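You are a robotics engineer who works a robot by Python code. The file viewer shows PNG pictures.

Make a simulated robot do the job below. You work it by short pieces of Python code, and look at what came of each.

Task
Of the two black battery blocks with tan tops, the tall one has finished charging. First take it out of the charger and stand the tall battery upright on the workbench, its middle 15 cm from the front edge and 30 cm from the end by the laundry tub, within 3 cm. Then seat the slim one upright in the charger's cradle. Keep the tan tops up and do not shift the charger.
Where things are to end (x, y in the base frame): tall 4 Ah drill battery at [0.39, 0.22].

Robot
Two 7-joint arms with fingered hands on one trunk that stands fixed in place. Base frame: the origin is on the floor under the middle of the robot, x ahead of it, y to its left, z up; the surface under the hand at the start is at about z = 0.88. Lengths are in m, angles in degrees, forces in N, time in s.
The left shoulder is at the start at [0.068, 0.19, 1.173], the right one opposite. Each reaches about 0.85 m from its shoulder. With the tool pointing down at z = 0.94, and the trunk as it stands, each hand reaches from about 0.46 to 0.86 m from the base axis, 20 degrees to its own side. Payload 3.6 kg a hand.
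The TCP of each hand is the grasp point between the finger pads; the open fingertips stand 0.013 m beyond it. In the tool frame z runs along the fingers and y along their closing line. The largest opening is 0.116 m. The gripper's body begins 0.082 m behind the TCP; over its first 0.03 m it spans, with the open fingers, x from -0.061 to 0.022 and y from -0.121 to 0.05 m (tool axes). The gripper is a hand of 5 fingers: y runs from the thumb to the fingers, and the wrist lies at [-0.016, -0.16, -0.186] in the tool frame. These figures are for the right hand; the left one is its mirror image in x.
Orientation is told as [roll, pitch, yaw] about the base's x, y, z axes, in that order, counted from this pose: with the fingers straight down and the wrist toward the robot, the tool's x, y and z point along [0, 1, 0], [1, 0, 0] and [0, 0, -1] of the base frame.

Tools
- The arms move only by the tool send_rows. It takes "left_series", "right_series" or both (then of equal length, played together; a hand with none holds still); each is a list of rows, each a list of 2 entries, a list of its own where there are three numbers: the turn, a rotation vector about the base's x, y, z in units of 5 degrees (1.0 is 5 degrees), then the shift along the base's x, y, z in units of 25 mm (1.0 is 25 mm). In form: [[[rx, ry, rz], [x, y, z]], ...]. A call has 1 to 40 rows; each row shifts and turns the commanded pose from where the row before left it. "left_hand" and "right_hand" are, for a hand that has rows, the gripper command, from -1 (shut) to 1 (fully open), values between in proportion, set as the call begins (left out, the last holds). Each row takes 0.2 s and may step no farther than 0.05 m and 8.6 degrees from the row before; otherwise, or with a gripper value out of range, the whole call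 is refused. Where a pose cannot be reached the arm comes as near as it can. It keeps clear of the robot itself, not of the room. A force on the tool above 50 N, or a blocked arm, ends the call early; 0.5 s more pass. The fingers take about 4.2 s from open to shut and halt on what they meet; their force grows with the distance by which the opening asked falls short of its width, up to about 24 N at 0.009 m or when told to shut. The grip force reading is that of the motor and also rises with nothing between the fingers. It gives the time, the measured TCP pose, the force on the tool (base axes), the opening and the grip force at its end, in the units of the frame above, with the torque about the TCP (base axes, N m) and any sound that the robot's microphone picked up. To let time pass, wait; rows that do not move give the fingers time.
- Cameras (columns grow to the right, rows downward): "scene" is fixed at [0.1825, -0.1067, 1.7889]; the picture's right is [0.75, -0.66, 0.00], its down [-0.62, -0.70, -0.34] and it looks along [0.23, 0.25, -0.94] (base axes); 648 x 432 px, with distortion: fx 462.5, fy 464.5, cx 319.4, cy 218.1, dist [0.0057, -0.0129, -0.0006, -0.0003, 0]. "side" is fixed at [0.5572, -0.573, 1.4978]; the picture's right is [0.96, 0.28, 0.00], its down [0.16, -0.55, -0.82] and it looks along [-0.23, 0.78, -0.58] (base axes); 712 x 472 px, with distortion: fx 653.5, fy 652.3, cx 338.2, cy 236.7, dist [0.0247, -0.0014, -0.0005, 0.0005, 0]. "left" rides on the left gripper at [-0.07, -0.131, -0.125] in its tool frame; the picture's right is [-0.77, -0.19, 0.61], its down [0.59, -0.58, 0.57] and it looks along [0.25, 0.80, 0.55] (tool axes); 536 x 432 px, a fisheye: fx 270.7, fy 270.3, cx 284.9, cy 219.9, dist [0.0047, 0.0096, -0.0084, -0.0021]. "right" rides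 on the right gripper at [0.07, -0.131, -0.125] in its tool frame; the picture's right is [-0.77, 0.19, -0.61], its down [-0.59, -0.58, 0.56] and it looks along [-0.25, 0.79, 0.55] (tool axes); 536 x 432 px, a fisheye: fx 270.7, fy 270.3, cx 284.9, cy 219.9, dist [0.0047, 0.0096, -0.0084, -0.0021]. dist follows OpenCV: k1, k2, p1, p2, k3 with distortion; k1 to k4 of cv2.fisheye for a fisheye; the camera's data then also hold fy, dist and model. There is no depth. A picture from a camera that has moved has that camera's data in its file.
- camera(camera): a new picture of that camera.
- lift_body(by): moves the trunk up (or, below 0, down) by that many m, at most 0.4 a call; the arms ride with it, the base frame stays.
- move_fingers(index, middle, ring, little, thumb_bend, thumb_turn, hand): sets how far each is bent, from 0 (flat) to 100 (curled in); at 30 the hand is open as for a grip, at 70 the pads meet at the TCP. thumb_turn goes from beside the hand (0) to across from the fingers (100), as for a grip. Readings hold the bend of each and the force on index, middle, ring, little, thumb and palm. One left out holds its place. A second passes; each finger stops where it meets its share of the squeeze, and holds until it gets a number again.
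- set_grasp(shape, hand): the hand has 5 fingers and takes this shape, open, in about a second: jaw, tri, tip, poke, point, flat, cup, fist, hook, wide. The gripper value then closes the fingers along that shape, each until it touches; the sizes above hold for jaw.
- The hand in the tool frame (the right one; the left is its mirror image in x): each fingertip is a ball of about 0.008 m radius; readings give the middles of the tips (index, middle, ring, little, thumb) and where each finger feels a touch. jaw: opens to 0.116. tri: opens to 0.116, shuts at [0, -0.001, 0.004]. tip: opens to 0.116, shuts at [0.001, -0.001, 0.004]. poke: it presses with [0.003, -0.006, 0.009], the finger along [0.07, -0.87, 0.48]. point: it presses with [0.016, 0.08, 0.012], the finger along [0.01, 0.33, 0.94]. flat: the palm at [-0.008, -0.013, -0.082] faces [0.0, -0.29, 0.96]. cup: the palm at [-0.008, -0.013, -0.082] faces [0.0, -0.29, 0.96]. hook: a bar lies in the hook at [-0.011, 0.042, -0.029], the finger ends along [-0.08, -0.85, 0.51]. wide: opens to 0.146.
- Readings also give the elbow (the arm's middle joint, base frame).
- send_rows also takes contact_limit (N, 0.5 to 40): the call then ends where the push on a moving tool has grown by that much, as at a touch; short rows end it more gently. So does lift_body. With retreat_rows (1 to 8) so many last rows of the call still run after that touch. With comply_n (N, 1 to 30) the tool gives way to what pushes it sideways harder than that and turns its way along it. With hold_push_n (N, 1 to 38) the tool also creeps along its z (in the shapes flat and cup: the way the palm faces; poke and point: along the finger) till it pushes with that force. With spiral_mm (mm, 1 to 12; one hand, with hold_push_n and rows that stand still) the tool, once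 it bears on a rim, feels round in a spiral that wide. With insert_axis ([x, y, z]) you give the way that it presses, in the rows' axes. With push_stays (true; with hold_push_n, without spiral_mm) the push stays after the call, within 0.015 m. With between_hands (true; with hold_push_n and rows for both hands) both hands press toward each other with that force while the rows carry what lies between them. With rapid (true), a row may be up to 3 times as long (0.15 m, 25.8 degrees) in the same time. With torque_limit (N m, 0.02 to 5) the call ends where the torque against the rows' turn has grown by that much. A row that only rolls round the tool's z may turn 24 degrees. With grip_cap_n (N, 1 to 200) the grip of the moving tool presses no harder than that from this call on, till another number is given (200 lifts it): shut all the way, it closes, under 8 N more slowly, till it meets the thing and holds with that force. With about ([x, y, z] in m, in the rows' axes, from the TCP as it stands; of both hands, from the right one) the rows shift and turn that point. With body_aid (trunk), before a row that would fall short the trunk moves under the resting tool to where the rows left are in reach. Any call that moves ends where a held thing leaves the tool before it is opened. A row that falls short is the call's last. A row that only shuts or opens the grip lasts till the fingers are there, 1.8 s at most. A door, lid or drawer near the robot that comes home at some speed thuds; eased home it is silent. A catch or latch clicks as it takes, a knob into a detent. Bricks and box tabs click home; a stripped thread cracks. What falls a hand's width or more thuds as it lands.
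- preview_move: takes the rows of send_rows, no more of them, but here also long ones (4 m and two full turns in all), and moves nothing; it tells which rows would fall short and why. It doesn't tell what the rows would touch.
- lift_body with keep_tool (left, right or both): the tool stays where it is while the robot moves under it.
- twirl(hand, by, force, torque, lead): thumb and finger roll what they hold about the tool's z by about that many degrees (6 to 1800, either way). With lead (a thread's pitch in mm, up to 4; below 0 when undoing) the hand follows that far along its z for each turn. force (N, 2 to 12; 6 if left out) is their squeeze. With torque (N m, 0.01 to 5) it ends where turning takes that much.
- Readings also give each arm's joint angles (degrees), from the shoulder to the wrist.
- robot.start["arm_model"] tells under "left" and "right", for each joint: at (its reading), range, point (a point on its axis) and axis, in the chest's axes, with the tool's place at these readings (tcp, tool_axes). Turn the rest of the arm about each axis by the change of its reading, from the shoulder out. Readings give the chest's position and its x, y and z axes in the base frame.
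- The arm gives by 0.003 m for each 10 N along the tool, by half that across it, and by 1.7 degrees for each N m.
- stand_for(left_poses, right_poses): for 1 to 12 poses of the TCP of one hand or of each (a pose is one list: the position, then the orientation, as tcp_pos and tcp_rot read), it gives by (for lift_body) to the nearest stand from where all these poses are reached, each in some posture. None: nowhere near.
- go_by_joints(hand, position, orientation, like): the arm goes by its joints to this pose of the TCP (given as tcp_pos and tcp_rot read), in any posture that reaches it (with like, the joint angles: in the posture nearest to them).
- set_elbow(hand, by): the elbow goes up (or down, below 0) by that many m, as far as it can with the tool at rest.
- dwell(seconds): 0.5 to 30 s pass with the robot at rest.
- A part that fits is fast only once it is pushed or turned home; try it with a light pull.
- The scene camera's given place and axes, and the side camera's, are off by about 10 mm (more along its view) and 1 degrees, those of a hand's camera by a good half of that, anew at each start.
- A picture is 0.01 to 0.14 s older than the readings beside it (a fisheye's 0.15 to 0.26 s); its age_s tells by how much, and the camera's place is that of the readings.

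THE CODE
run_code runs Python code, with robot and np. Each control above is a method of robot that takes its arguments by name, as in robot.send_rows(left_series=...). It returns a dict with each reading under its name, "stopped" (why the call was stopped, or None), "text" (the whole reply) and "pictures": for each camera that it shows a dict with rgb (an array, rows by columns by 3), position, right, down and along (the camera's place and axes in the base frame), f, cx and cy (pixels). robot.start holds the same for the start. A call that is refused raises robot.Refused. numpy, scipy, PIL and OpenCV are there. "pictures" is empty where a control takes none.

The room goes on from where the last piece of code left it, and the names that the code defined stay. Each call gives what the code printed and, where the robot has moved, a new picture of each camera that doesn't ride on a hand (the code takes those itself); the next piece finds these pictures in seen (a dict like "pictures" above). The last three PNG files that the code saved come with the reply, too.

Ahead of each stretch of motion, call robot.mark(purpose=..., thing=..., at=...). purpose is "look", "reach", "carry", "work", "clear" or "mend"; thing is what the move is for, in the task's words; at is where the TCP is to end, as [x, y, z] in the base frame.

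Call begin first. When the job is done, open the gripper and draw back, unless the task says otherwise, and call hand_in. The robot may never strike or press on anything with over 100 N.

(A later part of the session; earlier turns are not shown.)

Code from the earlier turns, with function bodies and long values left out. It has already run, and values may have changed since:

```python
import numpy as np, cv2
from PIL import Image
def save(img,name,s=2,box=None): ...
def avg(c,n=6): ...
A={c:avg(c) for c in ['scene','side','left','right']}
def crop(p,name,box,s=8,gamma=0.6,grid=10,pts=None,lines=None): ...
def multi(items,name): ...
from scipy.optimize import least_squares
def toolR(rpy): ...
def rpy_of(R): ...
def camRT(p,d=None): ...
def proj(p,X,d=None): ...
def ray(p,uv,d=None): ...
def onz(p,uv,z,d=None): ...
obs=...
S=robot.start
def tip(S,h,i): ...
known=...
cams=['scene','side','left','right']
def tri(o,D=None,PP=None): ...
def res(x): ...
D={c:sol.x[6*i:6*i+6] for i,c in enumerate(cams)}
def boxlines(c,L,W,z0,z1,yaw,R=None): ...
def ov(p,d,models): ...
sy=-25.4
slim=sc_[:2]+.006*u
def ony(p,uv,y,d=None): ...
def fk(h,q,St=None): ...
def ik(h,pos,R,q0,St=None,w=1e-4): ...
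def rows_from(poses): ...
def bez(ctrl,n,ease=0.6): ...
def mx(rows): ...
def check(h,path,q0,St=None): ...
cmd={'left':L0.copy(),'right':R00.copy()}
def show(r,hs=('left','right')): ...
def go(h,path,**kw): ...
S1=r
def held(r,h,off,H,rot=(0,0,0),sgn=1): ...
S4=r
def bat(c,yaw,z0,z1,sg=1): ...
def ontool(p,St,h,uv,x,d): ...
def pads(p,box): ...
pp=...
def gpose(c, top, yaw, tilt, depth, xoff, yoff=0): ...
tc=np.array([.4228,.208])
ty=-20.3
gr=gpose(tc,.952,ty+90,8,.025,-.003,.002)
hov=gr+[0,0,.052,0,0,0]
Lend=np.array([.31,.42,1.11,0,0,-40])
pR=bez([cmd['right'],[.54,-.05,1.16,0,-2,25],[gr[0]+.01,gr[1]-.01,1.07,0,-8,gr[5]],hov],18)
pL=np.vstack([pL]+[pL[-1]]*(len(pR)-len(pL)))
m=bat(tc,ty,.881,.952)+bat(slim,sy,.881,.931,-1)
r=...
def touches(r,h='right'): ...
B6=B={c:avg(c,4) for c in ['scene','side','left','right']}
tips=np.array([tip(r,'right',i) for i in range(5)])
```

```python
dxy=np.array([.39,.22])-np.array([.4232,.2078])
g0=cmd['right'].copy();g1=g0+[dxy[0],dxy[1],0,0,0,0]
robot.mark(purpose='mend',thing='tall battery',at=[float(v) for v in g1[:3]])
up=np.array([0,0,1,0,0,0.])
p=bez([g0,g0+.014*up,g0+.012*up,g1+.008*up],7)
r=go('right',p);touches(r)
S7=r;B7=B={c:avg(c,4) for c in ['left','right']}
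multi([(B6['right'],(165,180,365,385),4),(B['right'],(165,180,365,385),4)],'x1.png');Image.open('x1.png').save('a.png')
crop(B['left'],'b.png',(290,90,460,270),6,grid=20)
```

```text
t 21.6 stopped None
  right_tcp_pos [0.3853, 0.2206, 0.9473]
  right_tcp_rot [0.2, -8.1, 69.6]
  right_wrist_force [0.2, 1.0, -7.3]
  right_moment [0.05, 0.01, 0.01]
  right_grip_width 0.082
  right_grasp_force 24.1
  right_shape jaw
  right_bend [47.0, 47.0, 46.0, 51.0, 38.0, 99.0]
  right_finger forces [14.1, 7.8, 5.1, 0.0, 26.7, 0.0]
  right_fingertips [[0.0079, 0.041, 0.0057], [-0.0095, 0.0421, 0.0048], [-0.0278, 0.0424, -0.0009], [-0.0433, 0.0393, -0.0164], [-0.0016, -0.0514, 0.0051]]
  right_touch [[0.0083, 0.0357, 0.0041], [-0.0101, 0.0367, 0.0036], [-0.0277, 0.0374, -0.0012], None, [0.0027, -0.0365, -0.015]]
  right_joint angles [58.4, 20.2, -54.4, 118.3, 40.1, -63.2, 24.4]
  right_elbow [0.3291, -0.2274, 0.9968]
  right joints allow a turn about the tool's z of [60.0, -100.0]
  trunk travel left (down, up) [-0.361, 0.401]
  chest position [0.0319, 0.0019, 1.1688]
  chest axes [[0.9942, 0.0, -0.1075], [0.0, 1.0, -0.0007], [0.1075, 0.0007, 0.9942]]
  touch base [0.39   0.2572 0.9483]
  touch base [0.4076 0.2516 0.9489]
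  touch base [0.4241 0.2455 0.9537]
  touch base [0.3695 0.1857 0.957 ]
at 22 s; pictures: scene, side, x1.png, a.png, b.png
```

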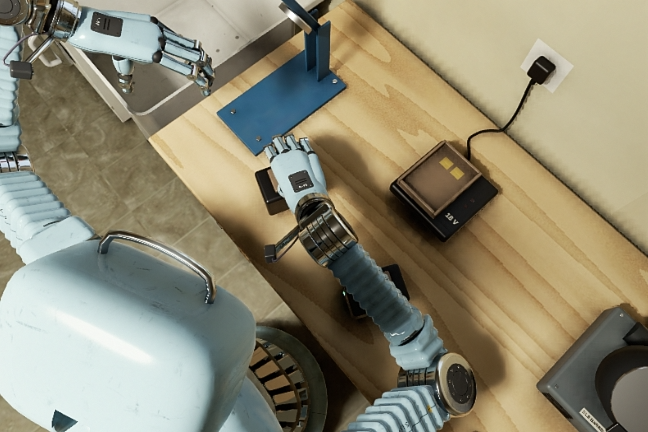

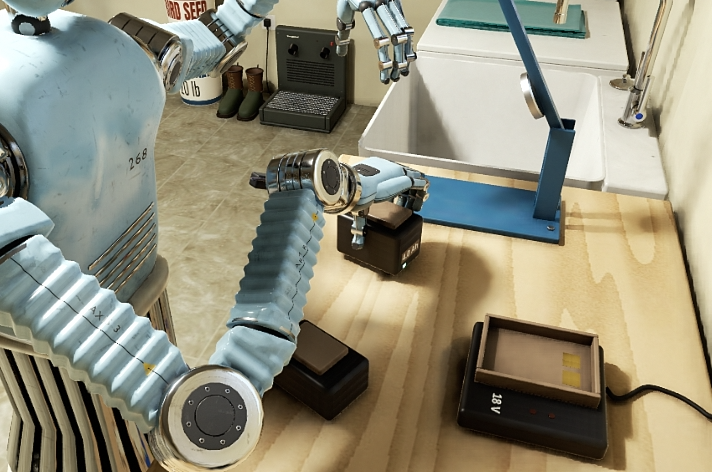

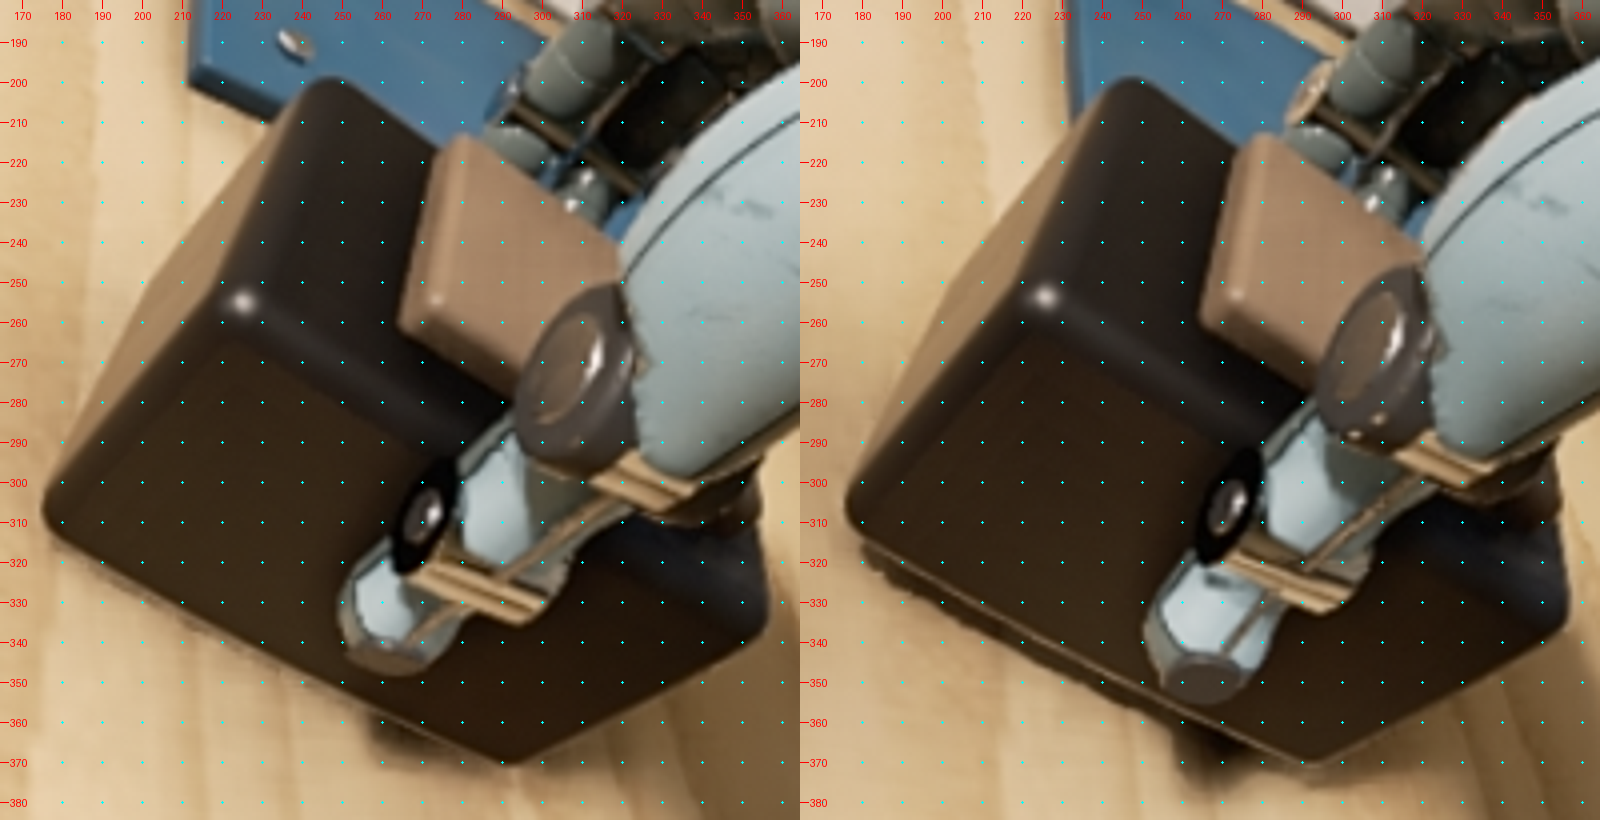

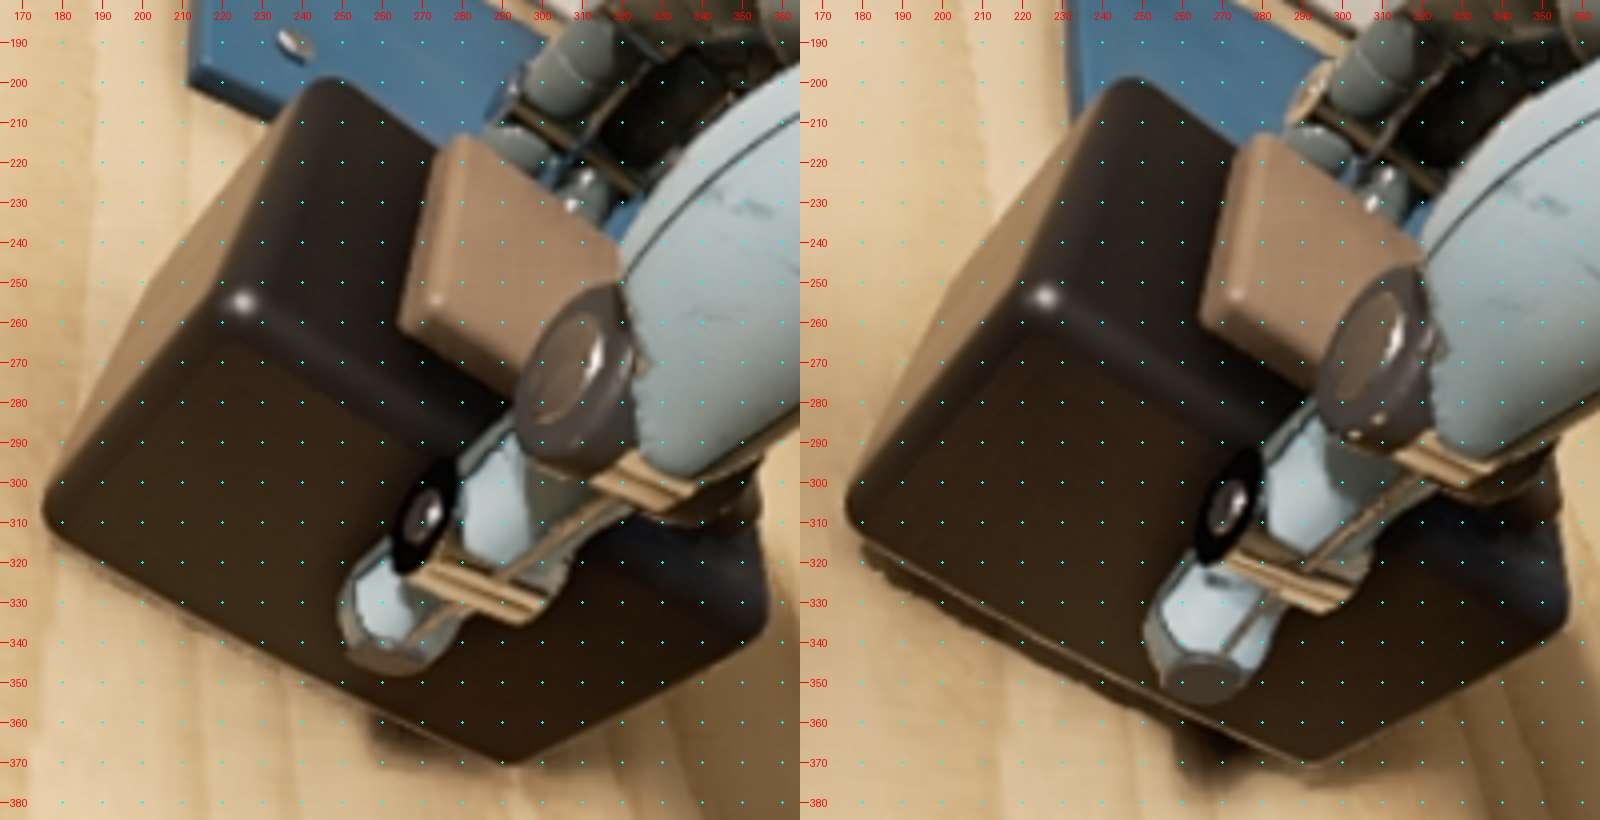

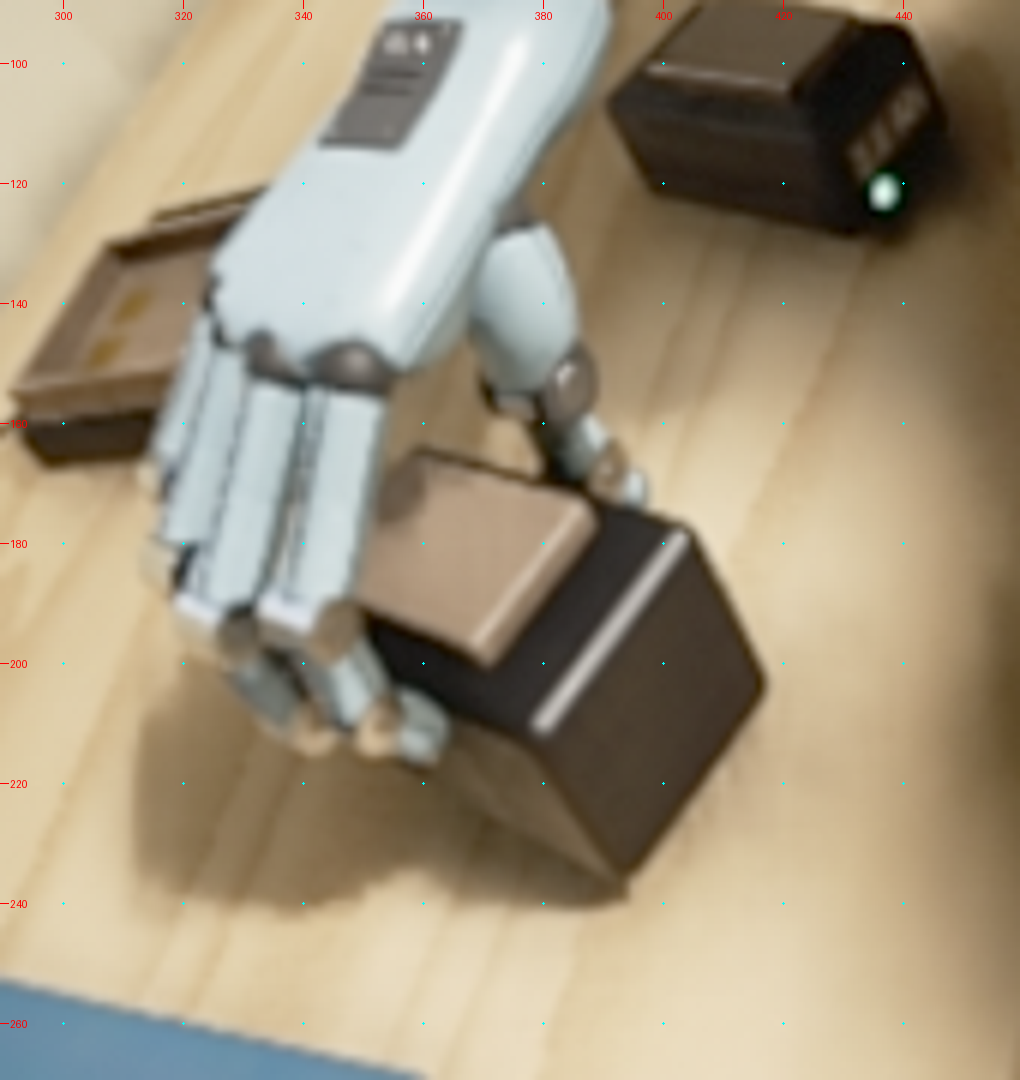

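```python
e=cmd['right']+[.001,0,-.0095,0,0,0]
robot.mark(purpose='carry',thing='tall battery',at=[float(v) for v in e[:3]])
r=go('right',np.linspace(cmd['right'],e,5),contact_limit=7);touches(r)
if r['right_wrist_force'][2]>-3.5:
    robot.mark(purpose='clear',thing='tall battery',at=[float(e[0]),float(e[1]),1.0])
    r=go('right',[cmd['right']]*2,right_hand=0.8)
S8=r;B8=B={c:avg(c,4) for c in ['scene','side','left','right']}
m=bat(np.array([.39,.22]),ty,.881,.952)+bat(slim,sy,.881,.931,-1)
crop(B['left'],'b.png',(290,80,460,270),6,grid=20,lines=ov(B['left'],D['left'],m))
```

```text
t 22.9 stopped None
  right_tcp_pos [0.3876, 0.2198, 0.9384]
  right_tcp_rot [0.2, -8.2, 69.6]
  right_wrist_force [0.3, -1.3, -2.6]
  right_moment [0.13, -0.04, 0.01]
  right_grip_width 0.0822
  right_grasp_force 24.2
  right_shape jaw
  right_bend [47.0, 46.0, 46.0, 51.0, 38.0, 98.0]
  right_finger forces [13.5, 8.2, 4.0, 0.0, 26.5, 0.0]
  right_fingertips [[0.0087, 0.0409, 0.0041], [-0.0096, 0.0413, 0.0048], [-0.0278, 0.0424, -0.0009], [-0.0433, 0.0393, -0.0164], [-0.0002, -0.0519, 0.0051]]
  right_touch [[0.0091, 0.0366, 0.0035], [-0.0103, 0.0371, 0.0037], [-0.0281, 0.0384, -0.0009], None, [0.0036, -0.0346, -0.0148]]
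  right_joint angles [57.4, 20.4, -55.1, 117.7, 39.4, -61.9, 23.8]
  right_elbow [0.3268, -0.2306, 0.9952]
  right joints allow a turn about the tool's z of [60.0, -100.0]
  trunk travel left (down, up) [-0.361, 0.401]
  chest position [0.0317, 0.0016, 1.1689]
  chest axes [[0.9942, 0.0, -0.1072], [0.0, 1.0, -0.0004], [0.1072, 0.0004, 0.9942]]
  touch base [0.3919 0.2574 0.9402]
  touch base [0.4102 0.2511 0.94  ]
  touch base [0.4271 0.2455 0.9447]
  touch base [0.3716 0.187  0.9481]
t 25.1 stopped None
  right_tcp_pos [0.3874, 0.2197, 0.9389]
  right_tcp_rot [0.2, -8.1, 69.6]
  right_wrist_force [0.1, -0.9, -0.5]
  right_mean force [0.12, 0.39, -1.2]
  right_moment [0.03, 0.01, 0.01]
  right_grip_width 0.1023
  right_grasp_force 0.0
  right_shape jaw
  right_bend [34.0, 34.0, 34.0, 34.0, 14.0, 98.0]
  right_finger forces [0.0, 0.1, 0.1, 0.0, 0.0, 0.1]
  right_fingertips [[0.0093, 0.0603, 0.0052], [-0.0099, 0.0599, 0.0055], [-0.0272, 0.0601, -0.0003], [-0.0446, 0.0624, -0.016], [-0.0004, -0.0612, 0.0055]]
  right_joint angles [57.5, 20.4, -55.0, 117.7, 39.6, -62.1, 23.8]
  right_elbow [0.3259, -0.23, 0.9975]
  right joints allow a turn about the tool's z of [60.0, -100.0]
  trunk travel left (down, up) [-0.361, 0.402]
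  chest position [0.0316, 0.0016, 1.1689]
  chest axes [[0.9942, 0.0, -0.1072], [0.0, 1.0, -0.0004], [0.1072, 0.0004, 0.9942]]
at 25 s; pictures: scene, side, b.png
```

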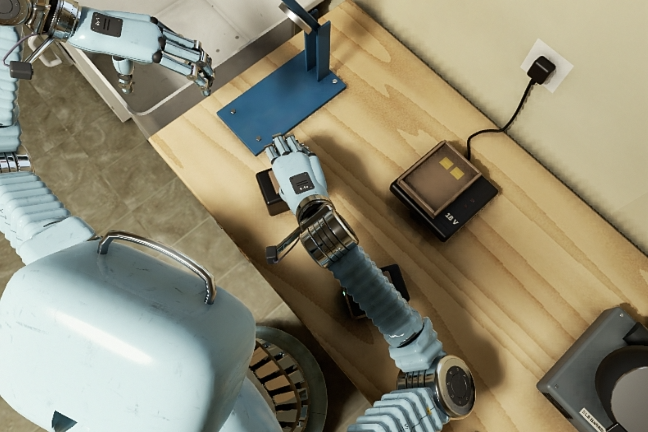

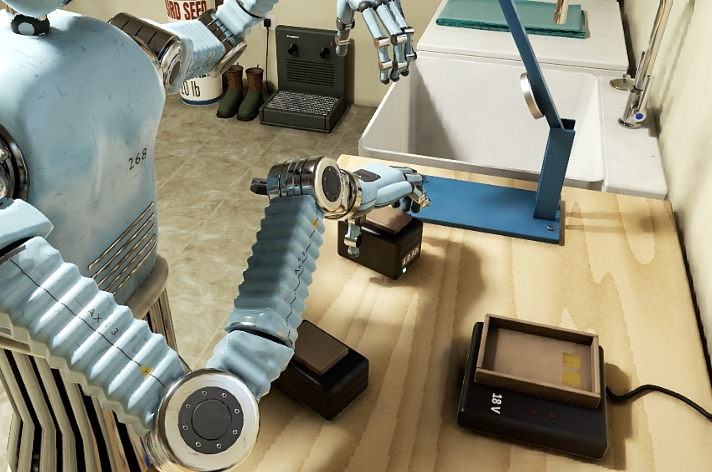

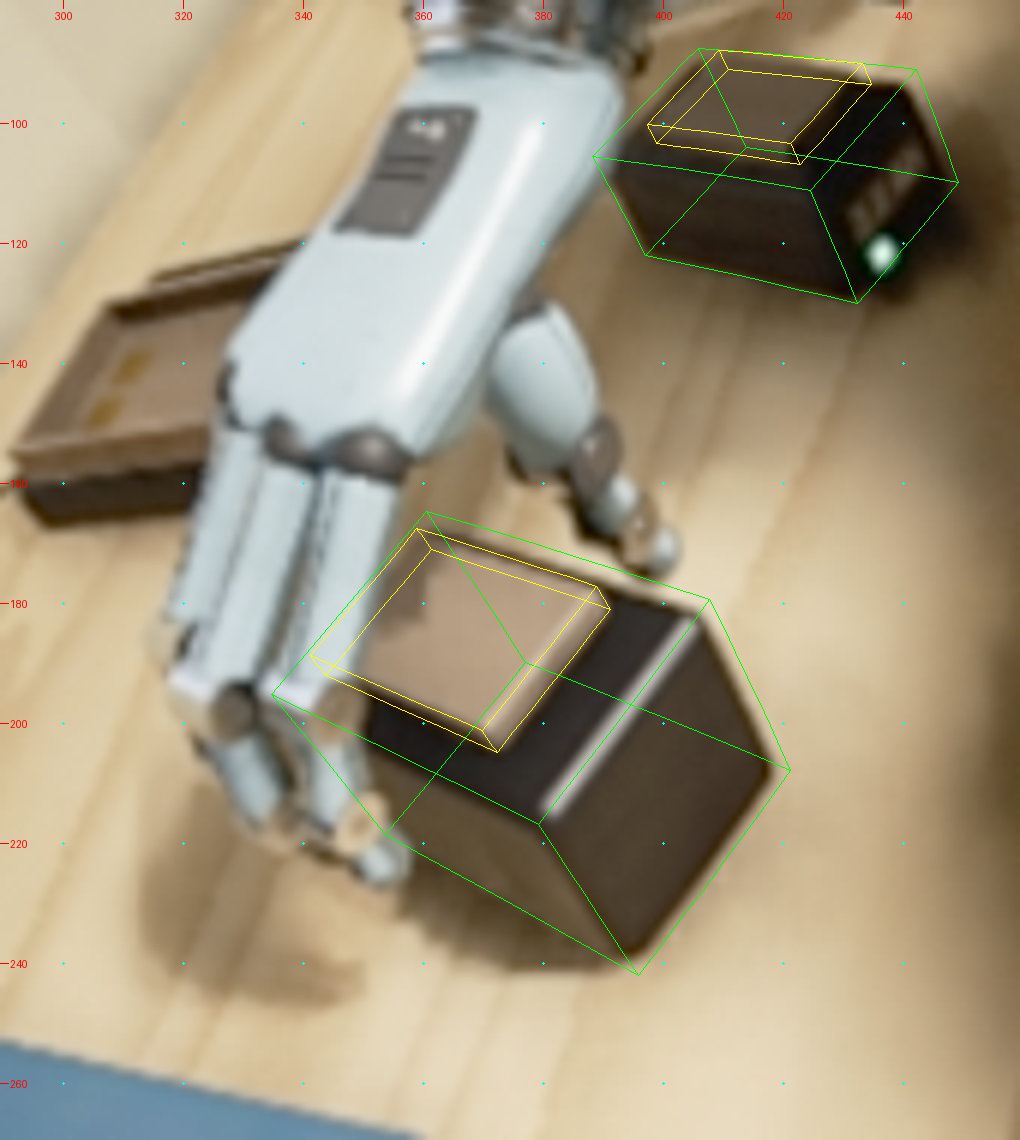

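```python
gs=gpose(slim,.9312,sy+90,7,.0235,-.003,.002);hs=gs+.055*up;print(gs)
c0=cmd['right'].copy()
pa=bez([c0,c0+.045*up],3,ease=0.3)
pb=bez([pa[-1],pa[-1]+[0,-.01,.045,0,0,0],hs+[0,0.02,.06,0,0,0],hs],11,ease=0.5)
p=np.vstack([pa,pb[1:]]);check('right',np.vstack([p,gs]),S8['right_joint angles']);print(mx(rows_from(p)))
pv=robot.preview_move(right_series=rows_from(np.vstack([p,gs])))['text'];print(pv)
if pv.startswith('every'):
    robot.mark(purpose='reach',thing='slim battery',at=[float(v) for v in gs[:3]])
    r=go('right',p)
    S9=r;B9=B={c:avg(c,4) for c in ['scene','side','left','right']}
    tips=np.array([tip(r,'right',i) for i in range(5)])
    crop(B['right'],'a.png',(100,110,420,420),4,grid=20,lines=ov(B['right'],D['right'],m[1::2]),pts=proj(B['right'],tips,D['right']))
    crop(B['left'],'b.png',(320,50,470,260),6,grid=20,lines=ov(B['left'],D['left'],m[1::2]),pts=proj(B['left'],tips,D['left']))
    crop(B['scene'],'c.png',(240,145,335,225),10,lines=ov(B['scene'],D['scene'],m[1:2]))
```

```text
[ 0.3738 -0.051   0.9184  0.     -7.     64.6   ]
[ 0.388  0.219  0.937  0.    -8.    69.7  ] [ 57.  20. -55. 117.  39. -62.  23.] 0.0 el [ 0.32 -0.23  1.  ] wr [0.34 0.04 1.1 ] lever 0.281
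[ 0.388  0.219  0.951  0.    -8.    69.7  ] [ 59.  20. -54. 118.  41. -63.  24.] 0.0 el [ 0.33 -0.23  1.  ] wr [0.34 0.04 1.11] lever 0.276
[ 0.388  0.219  0.968  0.    -8.    69.7  ] [ 61.  20. -53. 119.  42. -65.  25.] 0.0 el [ 0.34 -0.22  1.01] wr [0.34 0.04 1.13] lever 0.27
[ 0.388  0.219  0.982  0.    -8.    69.7  ] [ 62.  20. -52. 119.  44. -67.  26.] 0.0 el [ 0.34 -0.22  1.02] wr [0.34 0.04 1.14] lever 0.265
[ 0.388  0.209  0.995  0.    -7.969 69.543] [ 63.  22. -50. 121.  46. -68.  26.] 0.0 el [ 0.34 -0.23  1.03] wr [0.34 0.03 1.16] lever 0.269
[ 0.387  0.189  1.004  0.    -7.893 69.155] [ 63.  25. -48. 124.  48. -69.  26.] 0.0 el [ 0.34 -0.25  1.03] wr [0.34 0.01 1.17] lever 0.283
[ 0.385  0.162  1.011  0.    -7.791 68.634] [ 61.  29. -45. 128.  51. -70.  26.] 0.0 el [ 0.34 -0.27  1.03] wr [ 0.33 -0.02  1.17] lever 0.304
[ 0.383  0.132  1.015  0.    -7.672 68.028] [ 59.  34. -42. 132.  54. -70.  26.] 0.0 el [ 0.33 -0.3   1.04] wr [ 0.33 -0.04  1.18] lever 0.33
[ 0.382  0.099  1.017  0.    -7.545 67.377] [ 56.  39. -39. 136.  58. -70.  24.] 0.0 el [ 0.32 -0.33  1.04] wr [ 0.33 -0.08  1.18] lever 0.359
[ 0.38   0.066  1.016  0.    -7.415 66.715] [ 53.  45. -35. 139.  62. -68.  22.] 0.0 el [ 0.3  -0.36  1.04] wr [ 0.32 -0.11  1.18] lever 0.389
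[ 0.378  0.034  1.013  0.    -7.289 66.076] [ 48.  51. -30. 141.  66. -66.  19.] 0.0 el [ 0.27 -0.39  1.04] wr [ 0.32 -0.14  1.18] lever 0.42
[ 0.376  0.004  1.008  0.    -7.176 65.497] [ 42.  56. -26. 142.  70. -63.  15.] 0.0 el [ 0.24 -0.42  1.05] wr [ 0.32 -0.17  1.17] lever 0.449
[ 0.375 -0.022  0.999  0.    -7.082 65.02 ] [ 36.  61. -22. 142.  74. -59.  10.] 0.0 el [ 0.21 -0.44  1.05] wr [ 0.31 -0.19  1.16] lever 0.476
[ 0.374 -0.042  0.987  0.    -7.02  64.702] [ 31.  64. -19. 142.  76. -56.   5.] 0.0 el [ 0.19 -0.45  1.05] wr [ 0.31 -0.21  1.15] lever 0.496
[ 0.374 -0.051  0.973  0.    -7.    64.6  ] [ 27.  65. -19. 142.  77. -54.   1.] 0.0 el [ 0.17 -0.46  1.05] wr [ 0.31 -0.22  1.14] lever 0.508
[ 0.374 -0.051  0.918  0.    -7.    64.6  ] [ 21.  62. -24. 139.  70. -50.  -5.] 0.0 el [ 0.15 -0.45  1.02] wr [ 0.31 -0.22  1.08] lever 0.519
(np.float64(0.6750685405252831), np.float64(0.0332752722565856))
every row is in reach
right fingertips at the last pose, as now bent (base frame): [[0.391, 0.007, 0.921], [0.408, -0.001, 0.921], [0.424, -0.009, 0.926], [0.439, -0.015, 0.942], [0.348, -0.105, 0.906]]
t 28.2 stopped None
  right_tcp_pos [0.3727, -0.0512, 0.9736]
  right_tcp_rot [0.2, -7.0, 64.9]
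  right_wrist_force [0.0, 0.6, 0.3]
  right_moment [0.0, -0.02, 0.05]
  right_grip_width 0.1035
  right_grasp_force 0.0
  right_shape jaw
  right_bend [34.0, 34.0, 34.0, 34.0, 35.0, 98.0]
  right_finger forces [0.1, 0.0, 0.0, 0.0, 0.0, 0.1]
  right_fingertips [[0.0093, 0.0603, 0.0052], [-0.0099, 0.0599, 0.0055], [-0.0272, 0.0601, -0.0003], [-0.0448, 0.0617, -0.0154], [-0.0001, -0.0599, 0.0023]]
  right_joint angles [27.7, 66.4, -19.3, 141.8, 77.3, -52.9, 1.5]
  right_elbow [0.1717, -0.4642, 1.0578]
  right joints allow a turn about the tool's z of [0.0, -220.0]
  trunk travel left (down, up) [-0.361, 0.402]
  chest position [0.0314, 0.0011, 1.1689]
  chest axes [[0.9943, -0.0001, -0.1071], [0.0001, 1.0, 0.0], [0.1071, 0.0, 0.9943]]
at 28 s; pictures: scene, side, a.png, b.png, c.png
```

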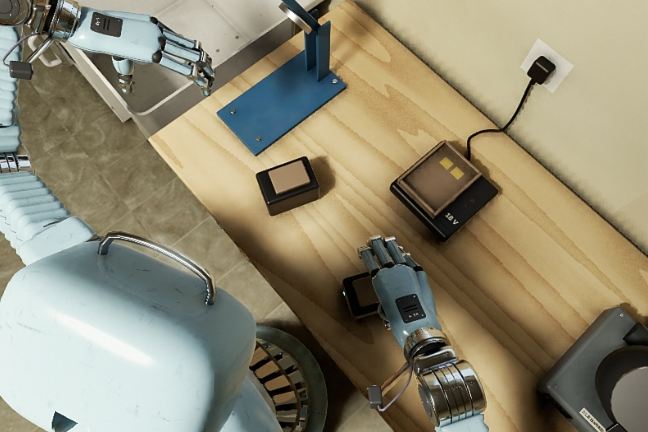

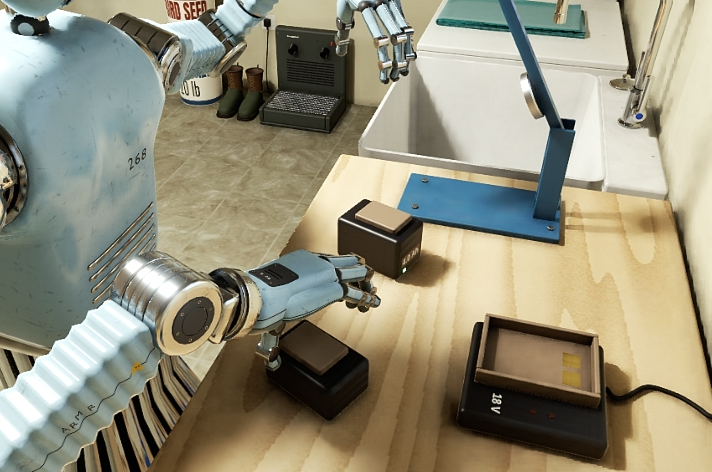

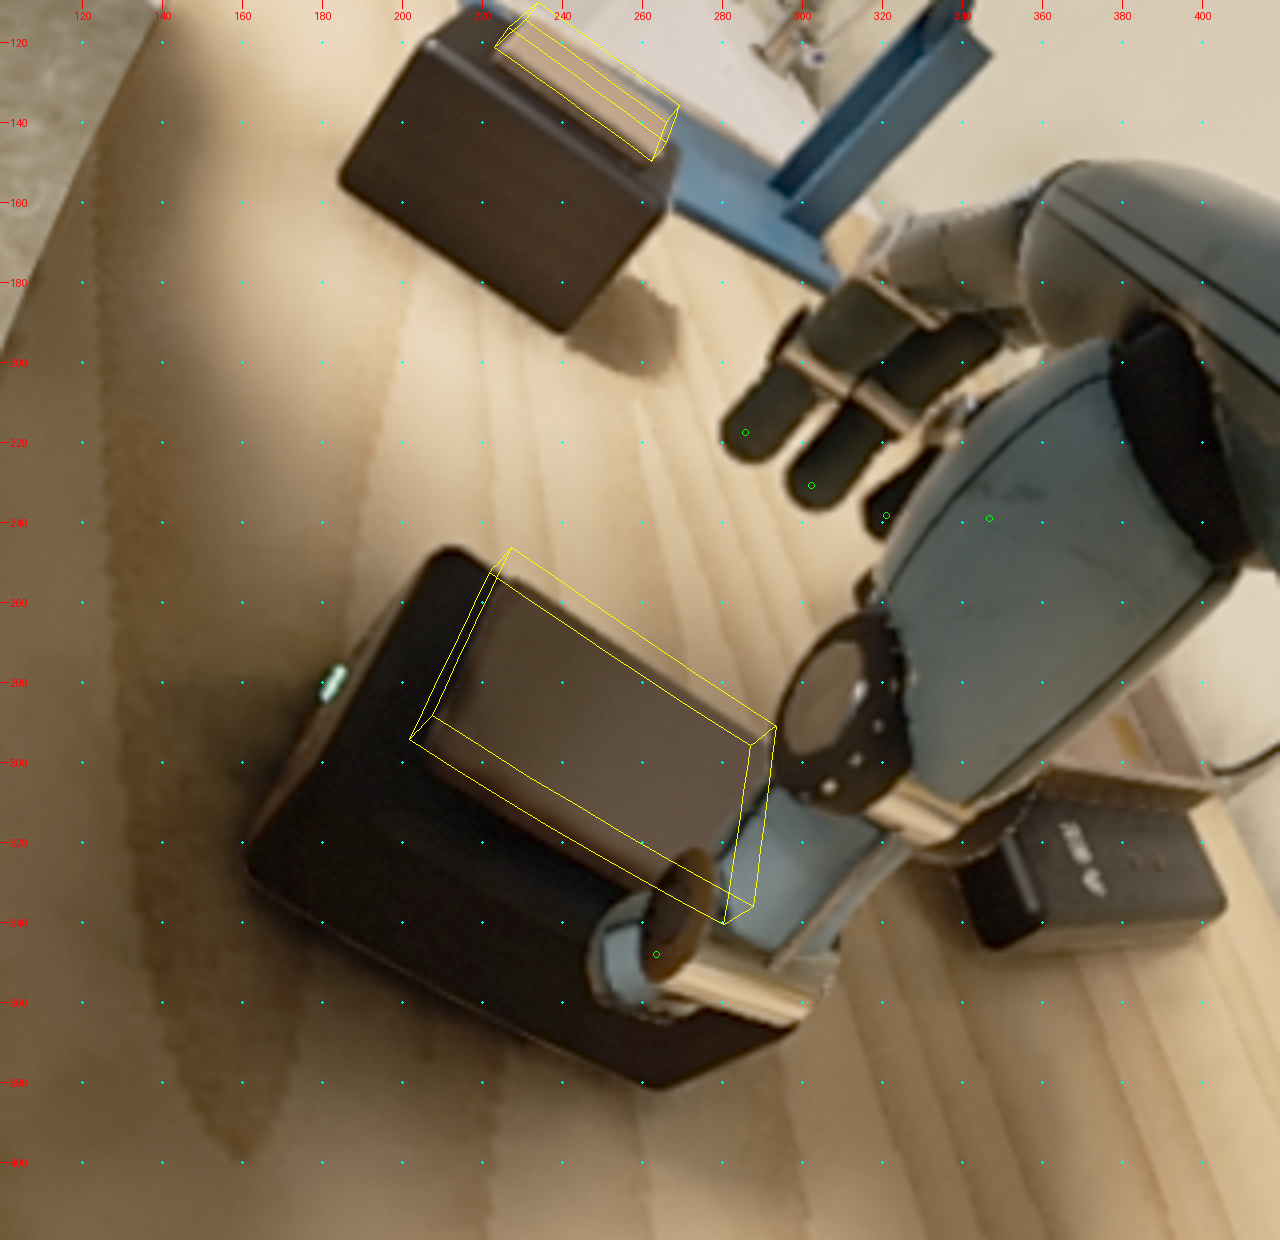

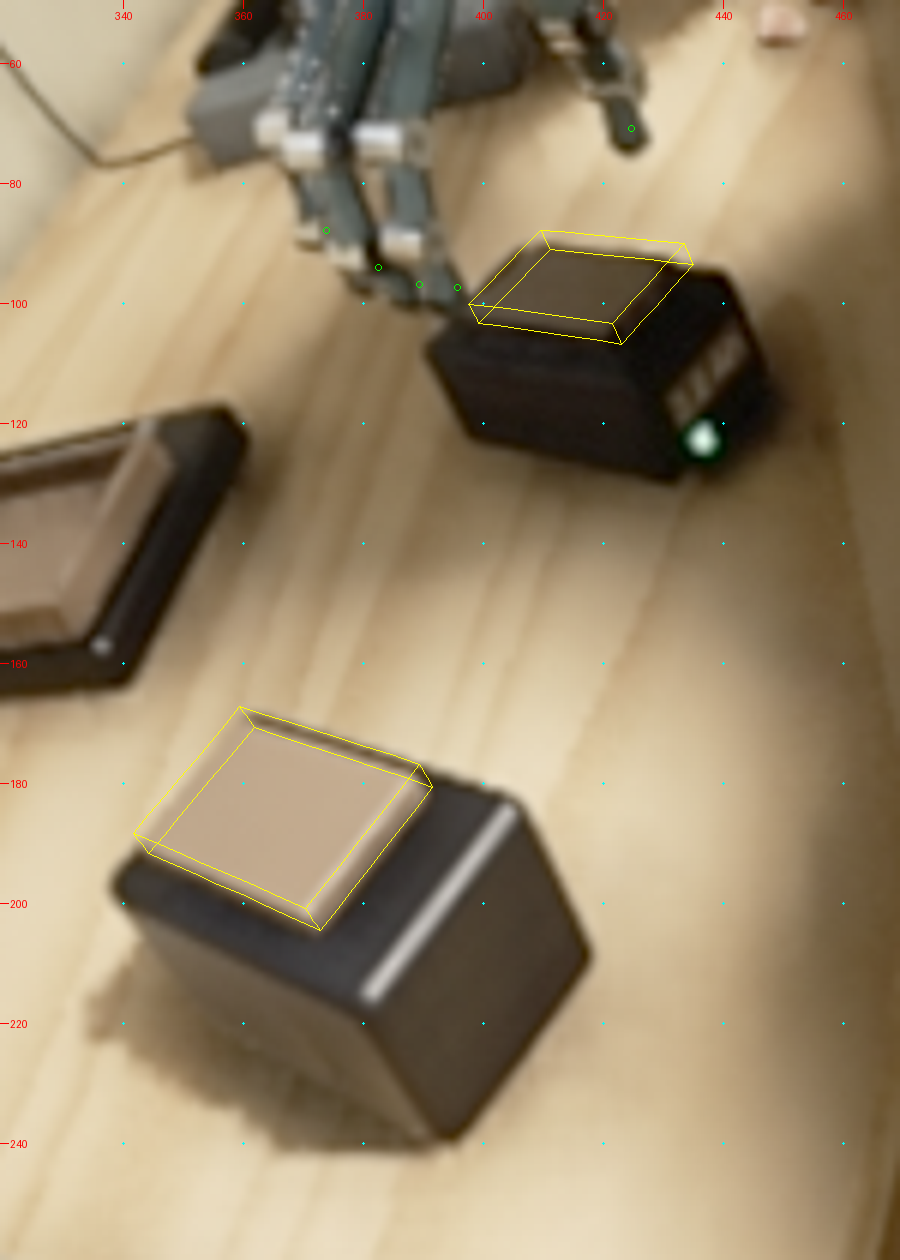

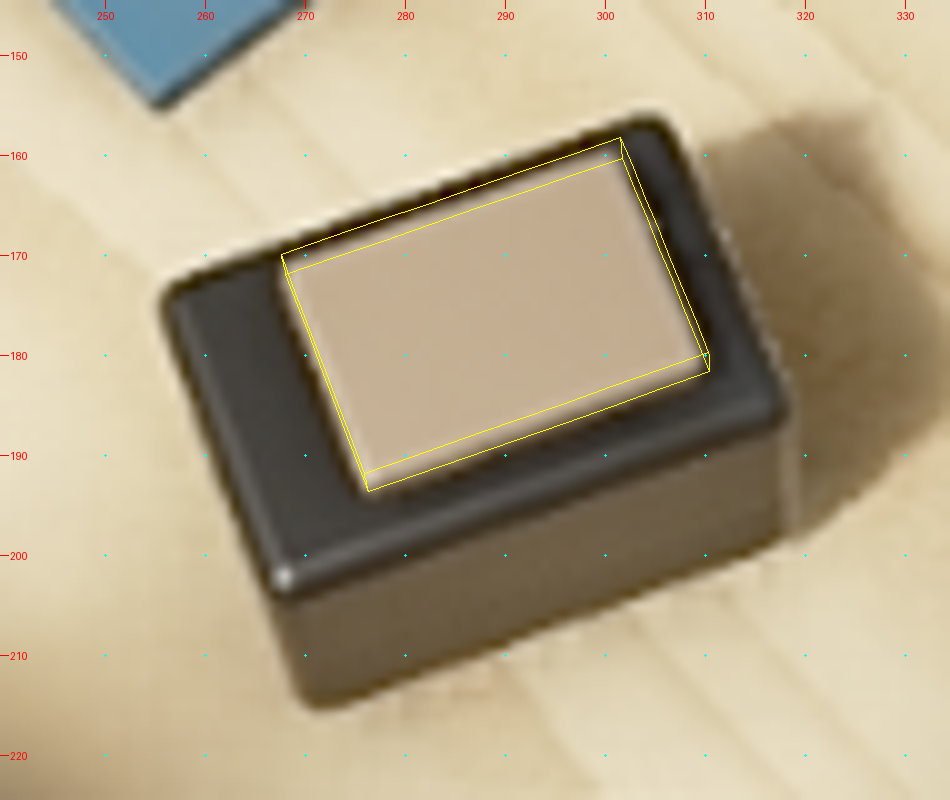

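```python
crop(B9['right'],'a.png',(150,235,310,390),7,gamma=0.5)
multi([(B9['right'],(215,100,280,160),9),(B9['side'],(335,190,425,245),9)],'x1.png')
multi([(B9['right'],(335,270,412,350),10),(B9['left'],(385,80,452,135),10)],'x2.png')
Image.open('a.png').save('a1.png');Image.open('x1.png').save('b.png');Image.open('x2.png').save('c.png')
```

```text
at 28 s; pictures: a1.png, b.png, c.png
```

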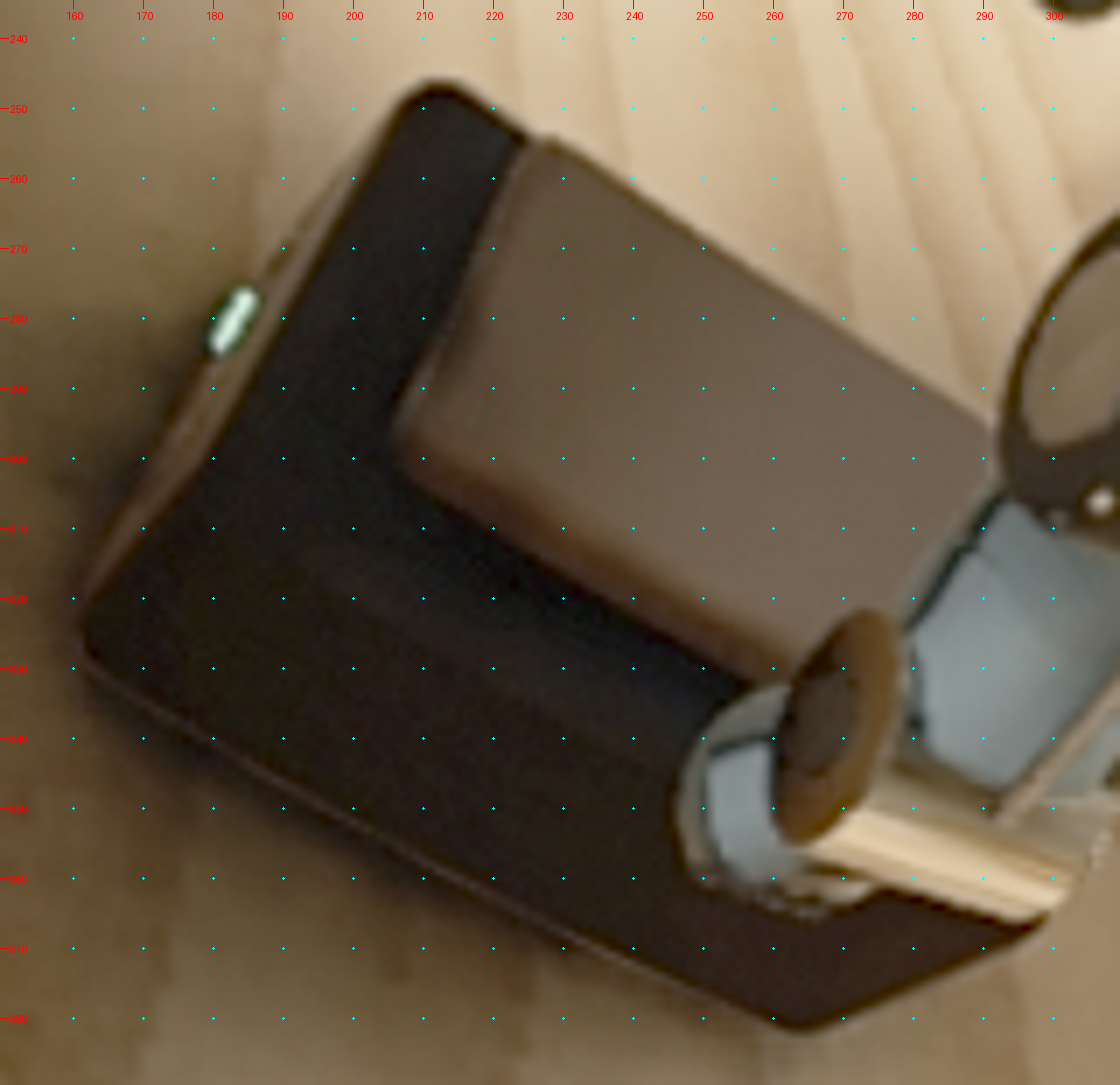

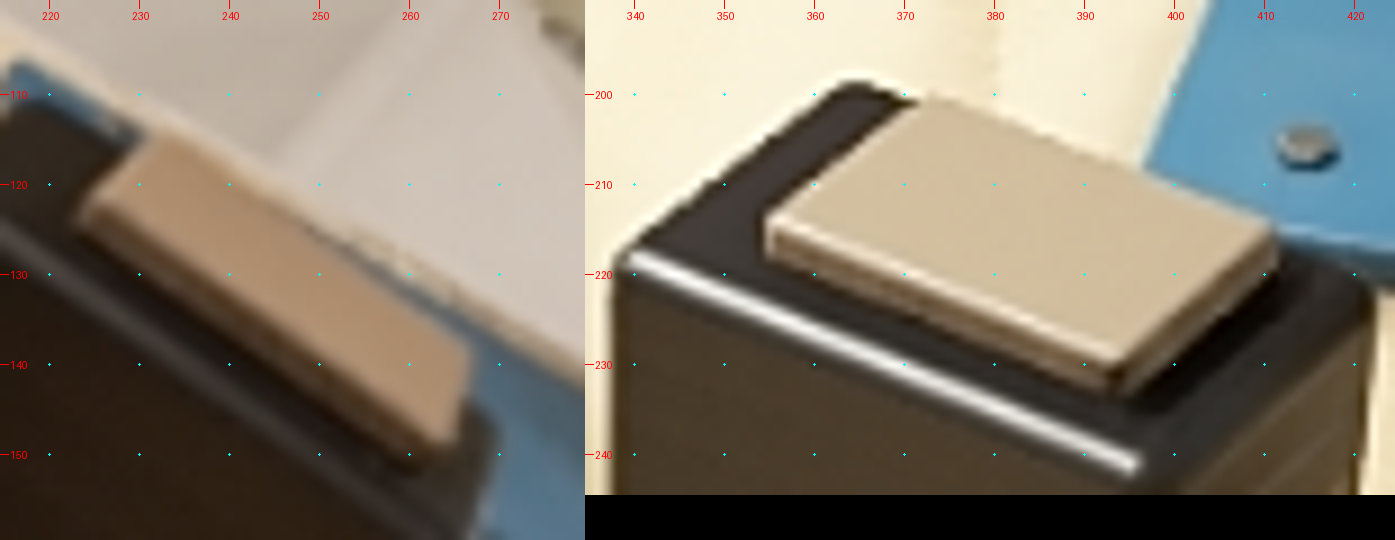

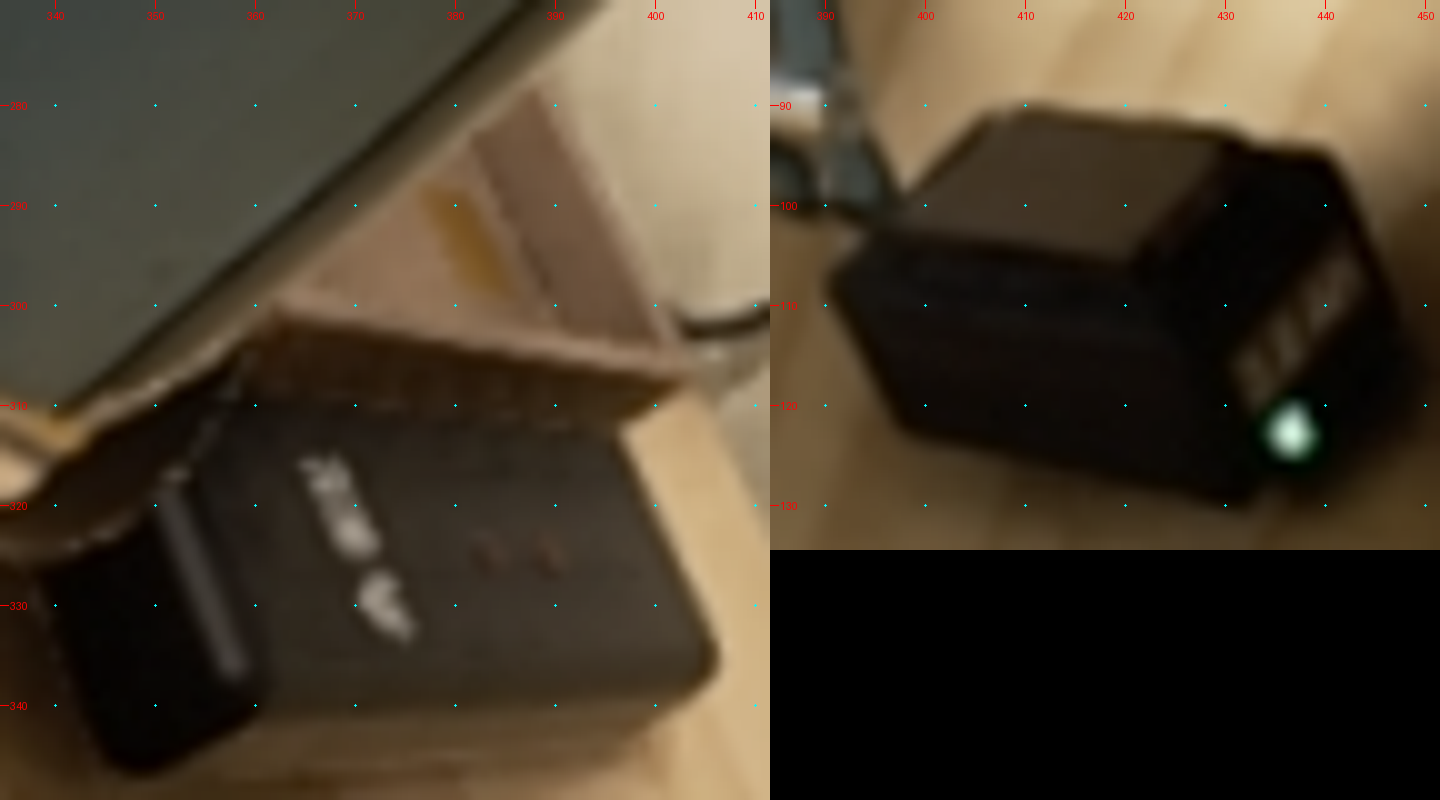

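```python
def camat(h,St):
    p=dict(A[h]);Ra=toolR(S[h+'_tcp_rot']);Rb=toolR(St[h+'_tcp_rot']);M=Rb@Ra.T
    p['position']=np.array(St[h+'_tcp_pos'])+M@(p['position']-np.array(S[h+'_tcp_pos']))
    for k in('right','down','along'):p[k]=M@p[k]
    return p
V=dict(A);V.update(r9=B9['right'],l9=B9['left'],l1=camat('left',S1))
base=dict(scene='scene',side='side',left='left',right='right',r9='right',l9='left',l1='left')
ob={k:dict(v) for k,v in obs.items()}
def add(n,**k): ob.setdefault(n,{}).update(k)
add('sa',r9=(227.5,253),l9=(420.3,104.3));add('sd',r9=(212,294),l9=(432,92));add('sb',l9=(397.5,100.5));add('sc',l9=(409.5,89.5))
add('sled',r9=(182.8,280.3),l9=(436.6,122.8),scene=(343.5,292.7))
add('cNR',r9=(361.7,300.6),l1=(373.3,240.8));add('cFR',r9=(403.3,307.3));add('led1',r9=(383.3,324.8));add('led2',r9=(389.3,325))
add('cNL',l1=(419.5,317.5));add('cFL',l1=(292.5,385.8));add('tNR',l1=(318.8,247.5));add('tNL',l1=(337.8,292))
add('pad1',**{c:pp[c][0][0] for c in pp});add('pad2',r9=(381,293.5),**{c:pp[c][0][1] for c in pp})
add('uNL',scene=(267.8,170.7),side=(373,199.5),r9=(232.3,113),l9=(370.3,201))
add('uFL',scene=(301.3,159.5),side=(412,214.8),r9=(267.5,138),l9=(342.8,188.5))
add('uFR',scene=(309.8,180.3),side=(394,230),r9=(264.3,147),l9=(360,168.5))
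add('uNR',scene=(276,192.2),side=(354.3,213.7),r9=(226,120),l9=(389,177.7))
kn=known+[(tip(S9,'right',0),dict(r9=(287,217.5))),(tip(S9,'right',1),dict(r9=(303.5,229.5)))]
nm=list(ob);hv=['left','right','r9','l9','l1']
def unp(x):
    Dd={c:x[6*i:6*i+6] for i,c in enumerate(cams)};E={c:x[24+6*i:30+6*i] for i,c in enumerate(hv)}
    return Dd,E,{v:Dd[base[v]]+E.get(v,0) for v in V},dict(zip(nm,x[54:].reshape(-1,3)))
def res2(x):
    Dd,E,DV,Xx=unp(x);r=[]
    for v in V:
        ns=[n for n in nm if v in ob[n]]
        r+=list(((proj(V[v],np.array([Xx[n] for n in ns]),DV[v])-np.array([ob[n][v] for n in ns]))/(0.9 if v in('r9','l1') else .5)).ravel())
    for Xk,o in kn:
        for c,uv in o.items(): r+=list((proj(V[c],Xk,Dd[base[c]])[0]-uv)/(1.2 if c in('scene','side','r9') else 3))
    for c in cams:
        s=1 if c in('scene','side') else .6
        r+=list(Dd[c][:3]/(np.array([.007,.007,.012])*s))+list(Dd[c][3:]/(np.radians(.7)*s))
    for v in hv: r+=list(E[v][:3]/.0005)+list(E[v][3:]/np.radians(.1))
    for g in (['tFL','tFR','tNR','tNL'],['uFL','uFR','uNR','uNL'],['cFL','cFR','cNR','cNL'],['sa','sb','sc','sd'],['kTL','kTR'],['kBL','kBR'],['b1','b2'],['led1','led2'],['pad1','pad2']):
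        z=np.array([Xx[n][2] for n in g]);r+=list((z-z.mean())/.0003)
    for a,b in(('kTL','kBL'),('kTR','kBR')): r+=list((Xx[a][:2]-Xx[b][:2])/.0005)
    return np.array(r)
x0=np.r_[np.concatenate([D[c] for c in cams]),np.zeros(30),np.concatenate([tri(ob[n],{v:D[base[v]] for v in V},V) for n in nm])]
s2=least_squares(res2,x0,x_scale='jac',max_nfev=15);print(s2.cost,len(s2.fun)-len(x0))
D2,E2,DV,X2=unp(s2.x)
for c in cams: print(c,D2[c][:3],np.degrees(D2[c][3:]))
for g in (['tFL','tFR','tNR','tNL'],['uFL','uFR','uNR','uNL'],['cFL','cFR','cNR','cNL'],['sb','sc','sd','sa']):
    Q=np.array([X2[n] for n in g]);e=(Q[0]+Q[1]-Q[2]-Q[3])/2;f=(Q[0]+Q[3]-Q[1]-Q[2])/2
    print(g[0],Q.mean(0),np.linalg.norm(e),np.linalg.norm(f),np.degrees(np.arctan2(e[1],e[0])),np.degrees(np.arctan2(f[1],f[0]))-90)
print(X2['pad1'],X2['pad2'],X2['led1'],X2['sled'])
```

```text
52.88644641258603 171
scene [0.0068 0.0007 0.0164] [-0.1769 -0.1526 -0.5098]
side [ 0.0004 -0.0004  0.0025] [-0.6759 -0.0641 -0.3793]
left [ 0.0041  0.0042 -0.0037] [-0.2445  0.0541 -0.0517]
right [-0.0019  0.0015  0.004 ] [0.0638 0.6172 0.0002]
tFL [0.636  0.0296 0.9903] 0.06996093219396834 0.04917998412008831 -0.15387228041540776 0.0703864918106234
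uFL [0.3947 0.2158 0.9592] 0.0687321932880327 0.04798751581407293 -20.316126906671958 -20.26211502515919
cFL [0.6302 0.0294 0.9268] 0.1355222494970532 0.10146564893255734 0.3599834844227603 0.44493338284149786
sb [ 0.3731 -0.0503  0.9394] 0.06985179622613459 0.04889989941861694 -25.305245612872387 -25.44513429600589
[0.6713 0.0441 0.9102] [0.6714 0.0139 0.9102] [ 0.6309 -0.0472  0.9083] [ 0.3344 -0.0144  0.887 ]
at 28 s; pictures: none, as the robot has not moved
```

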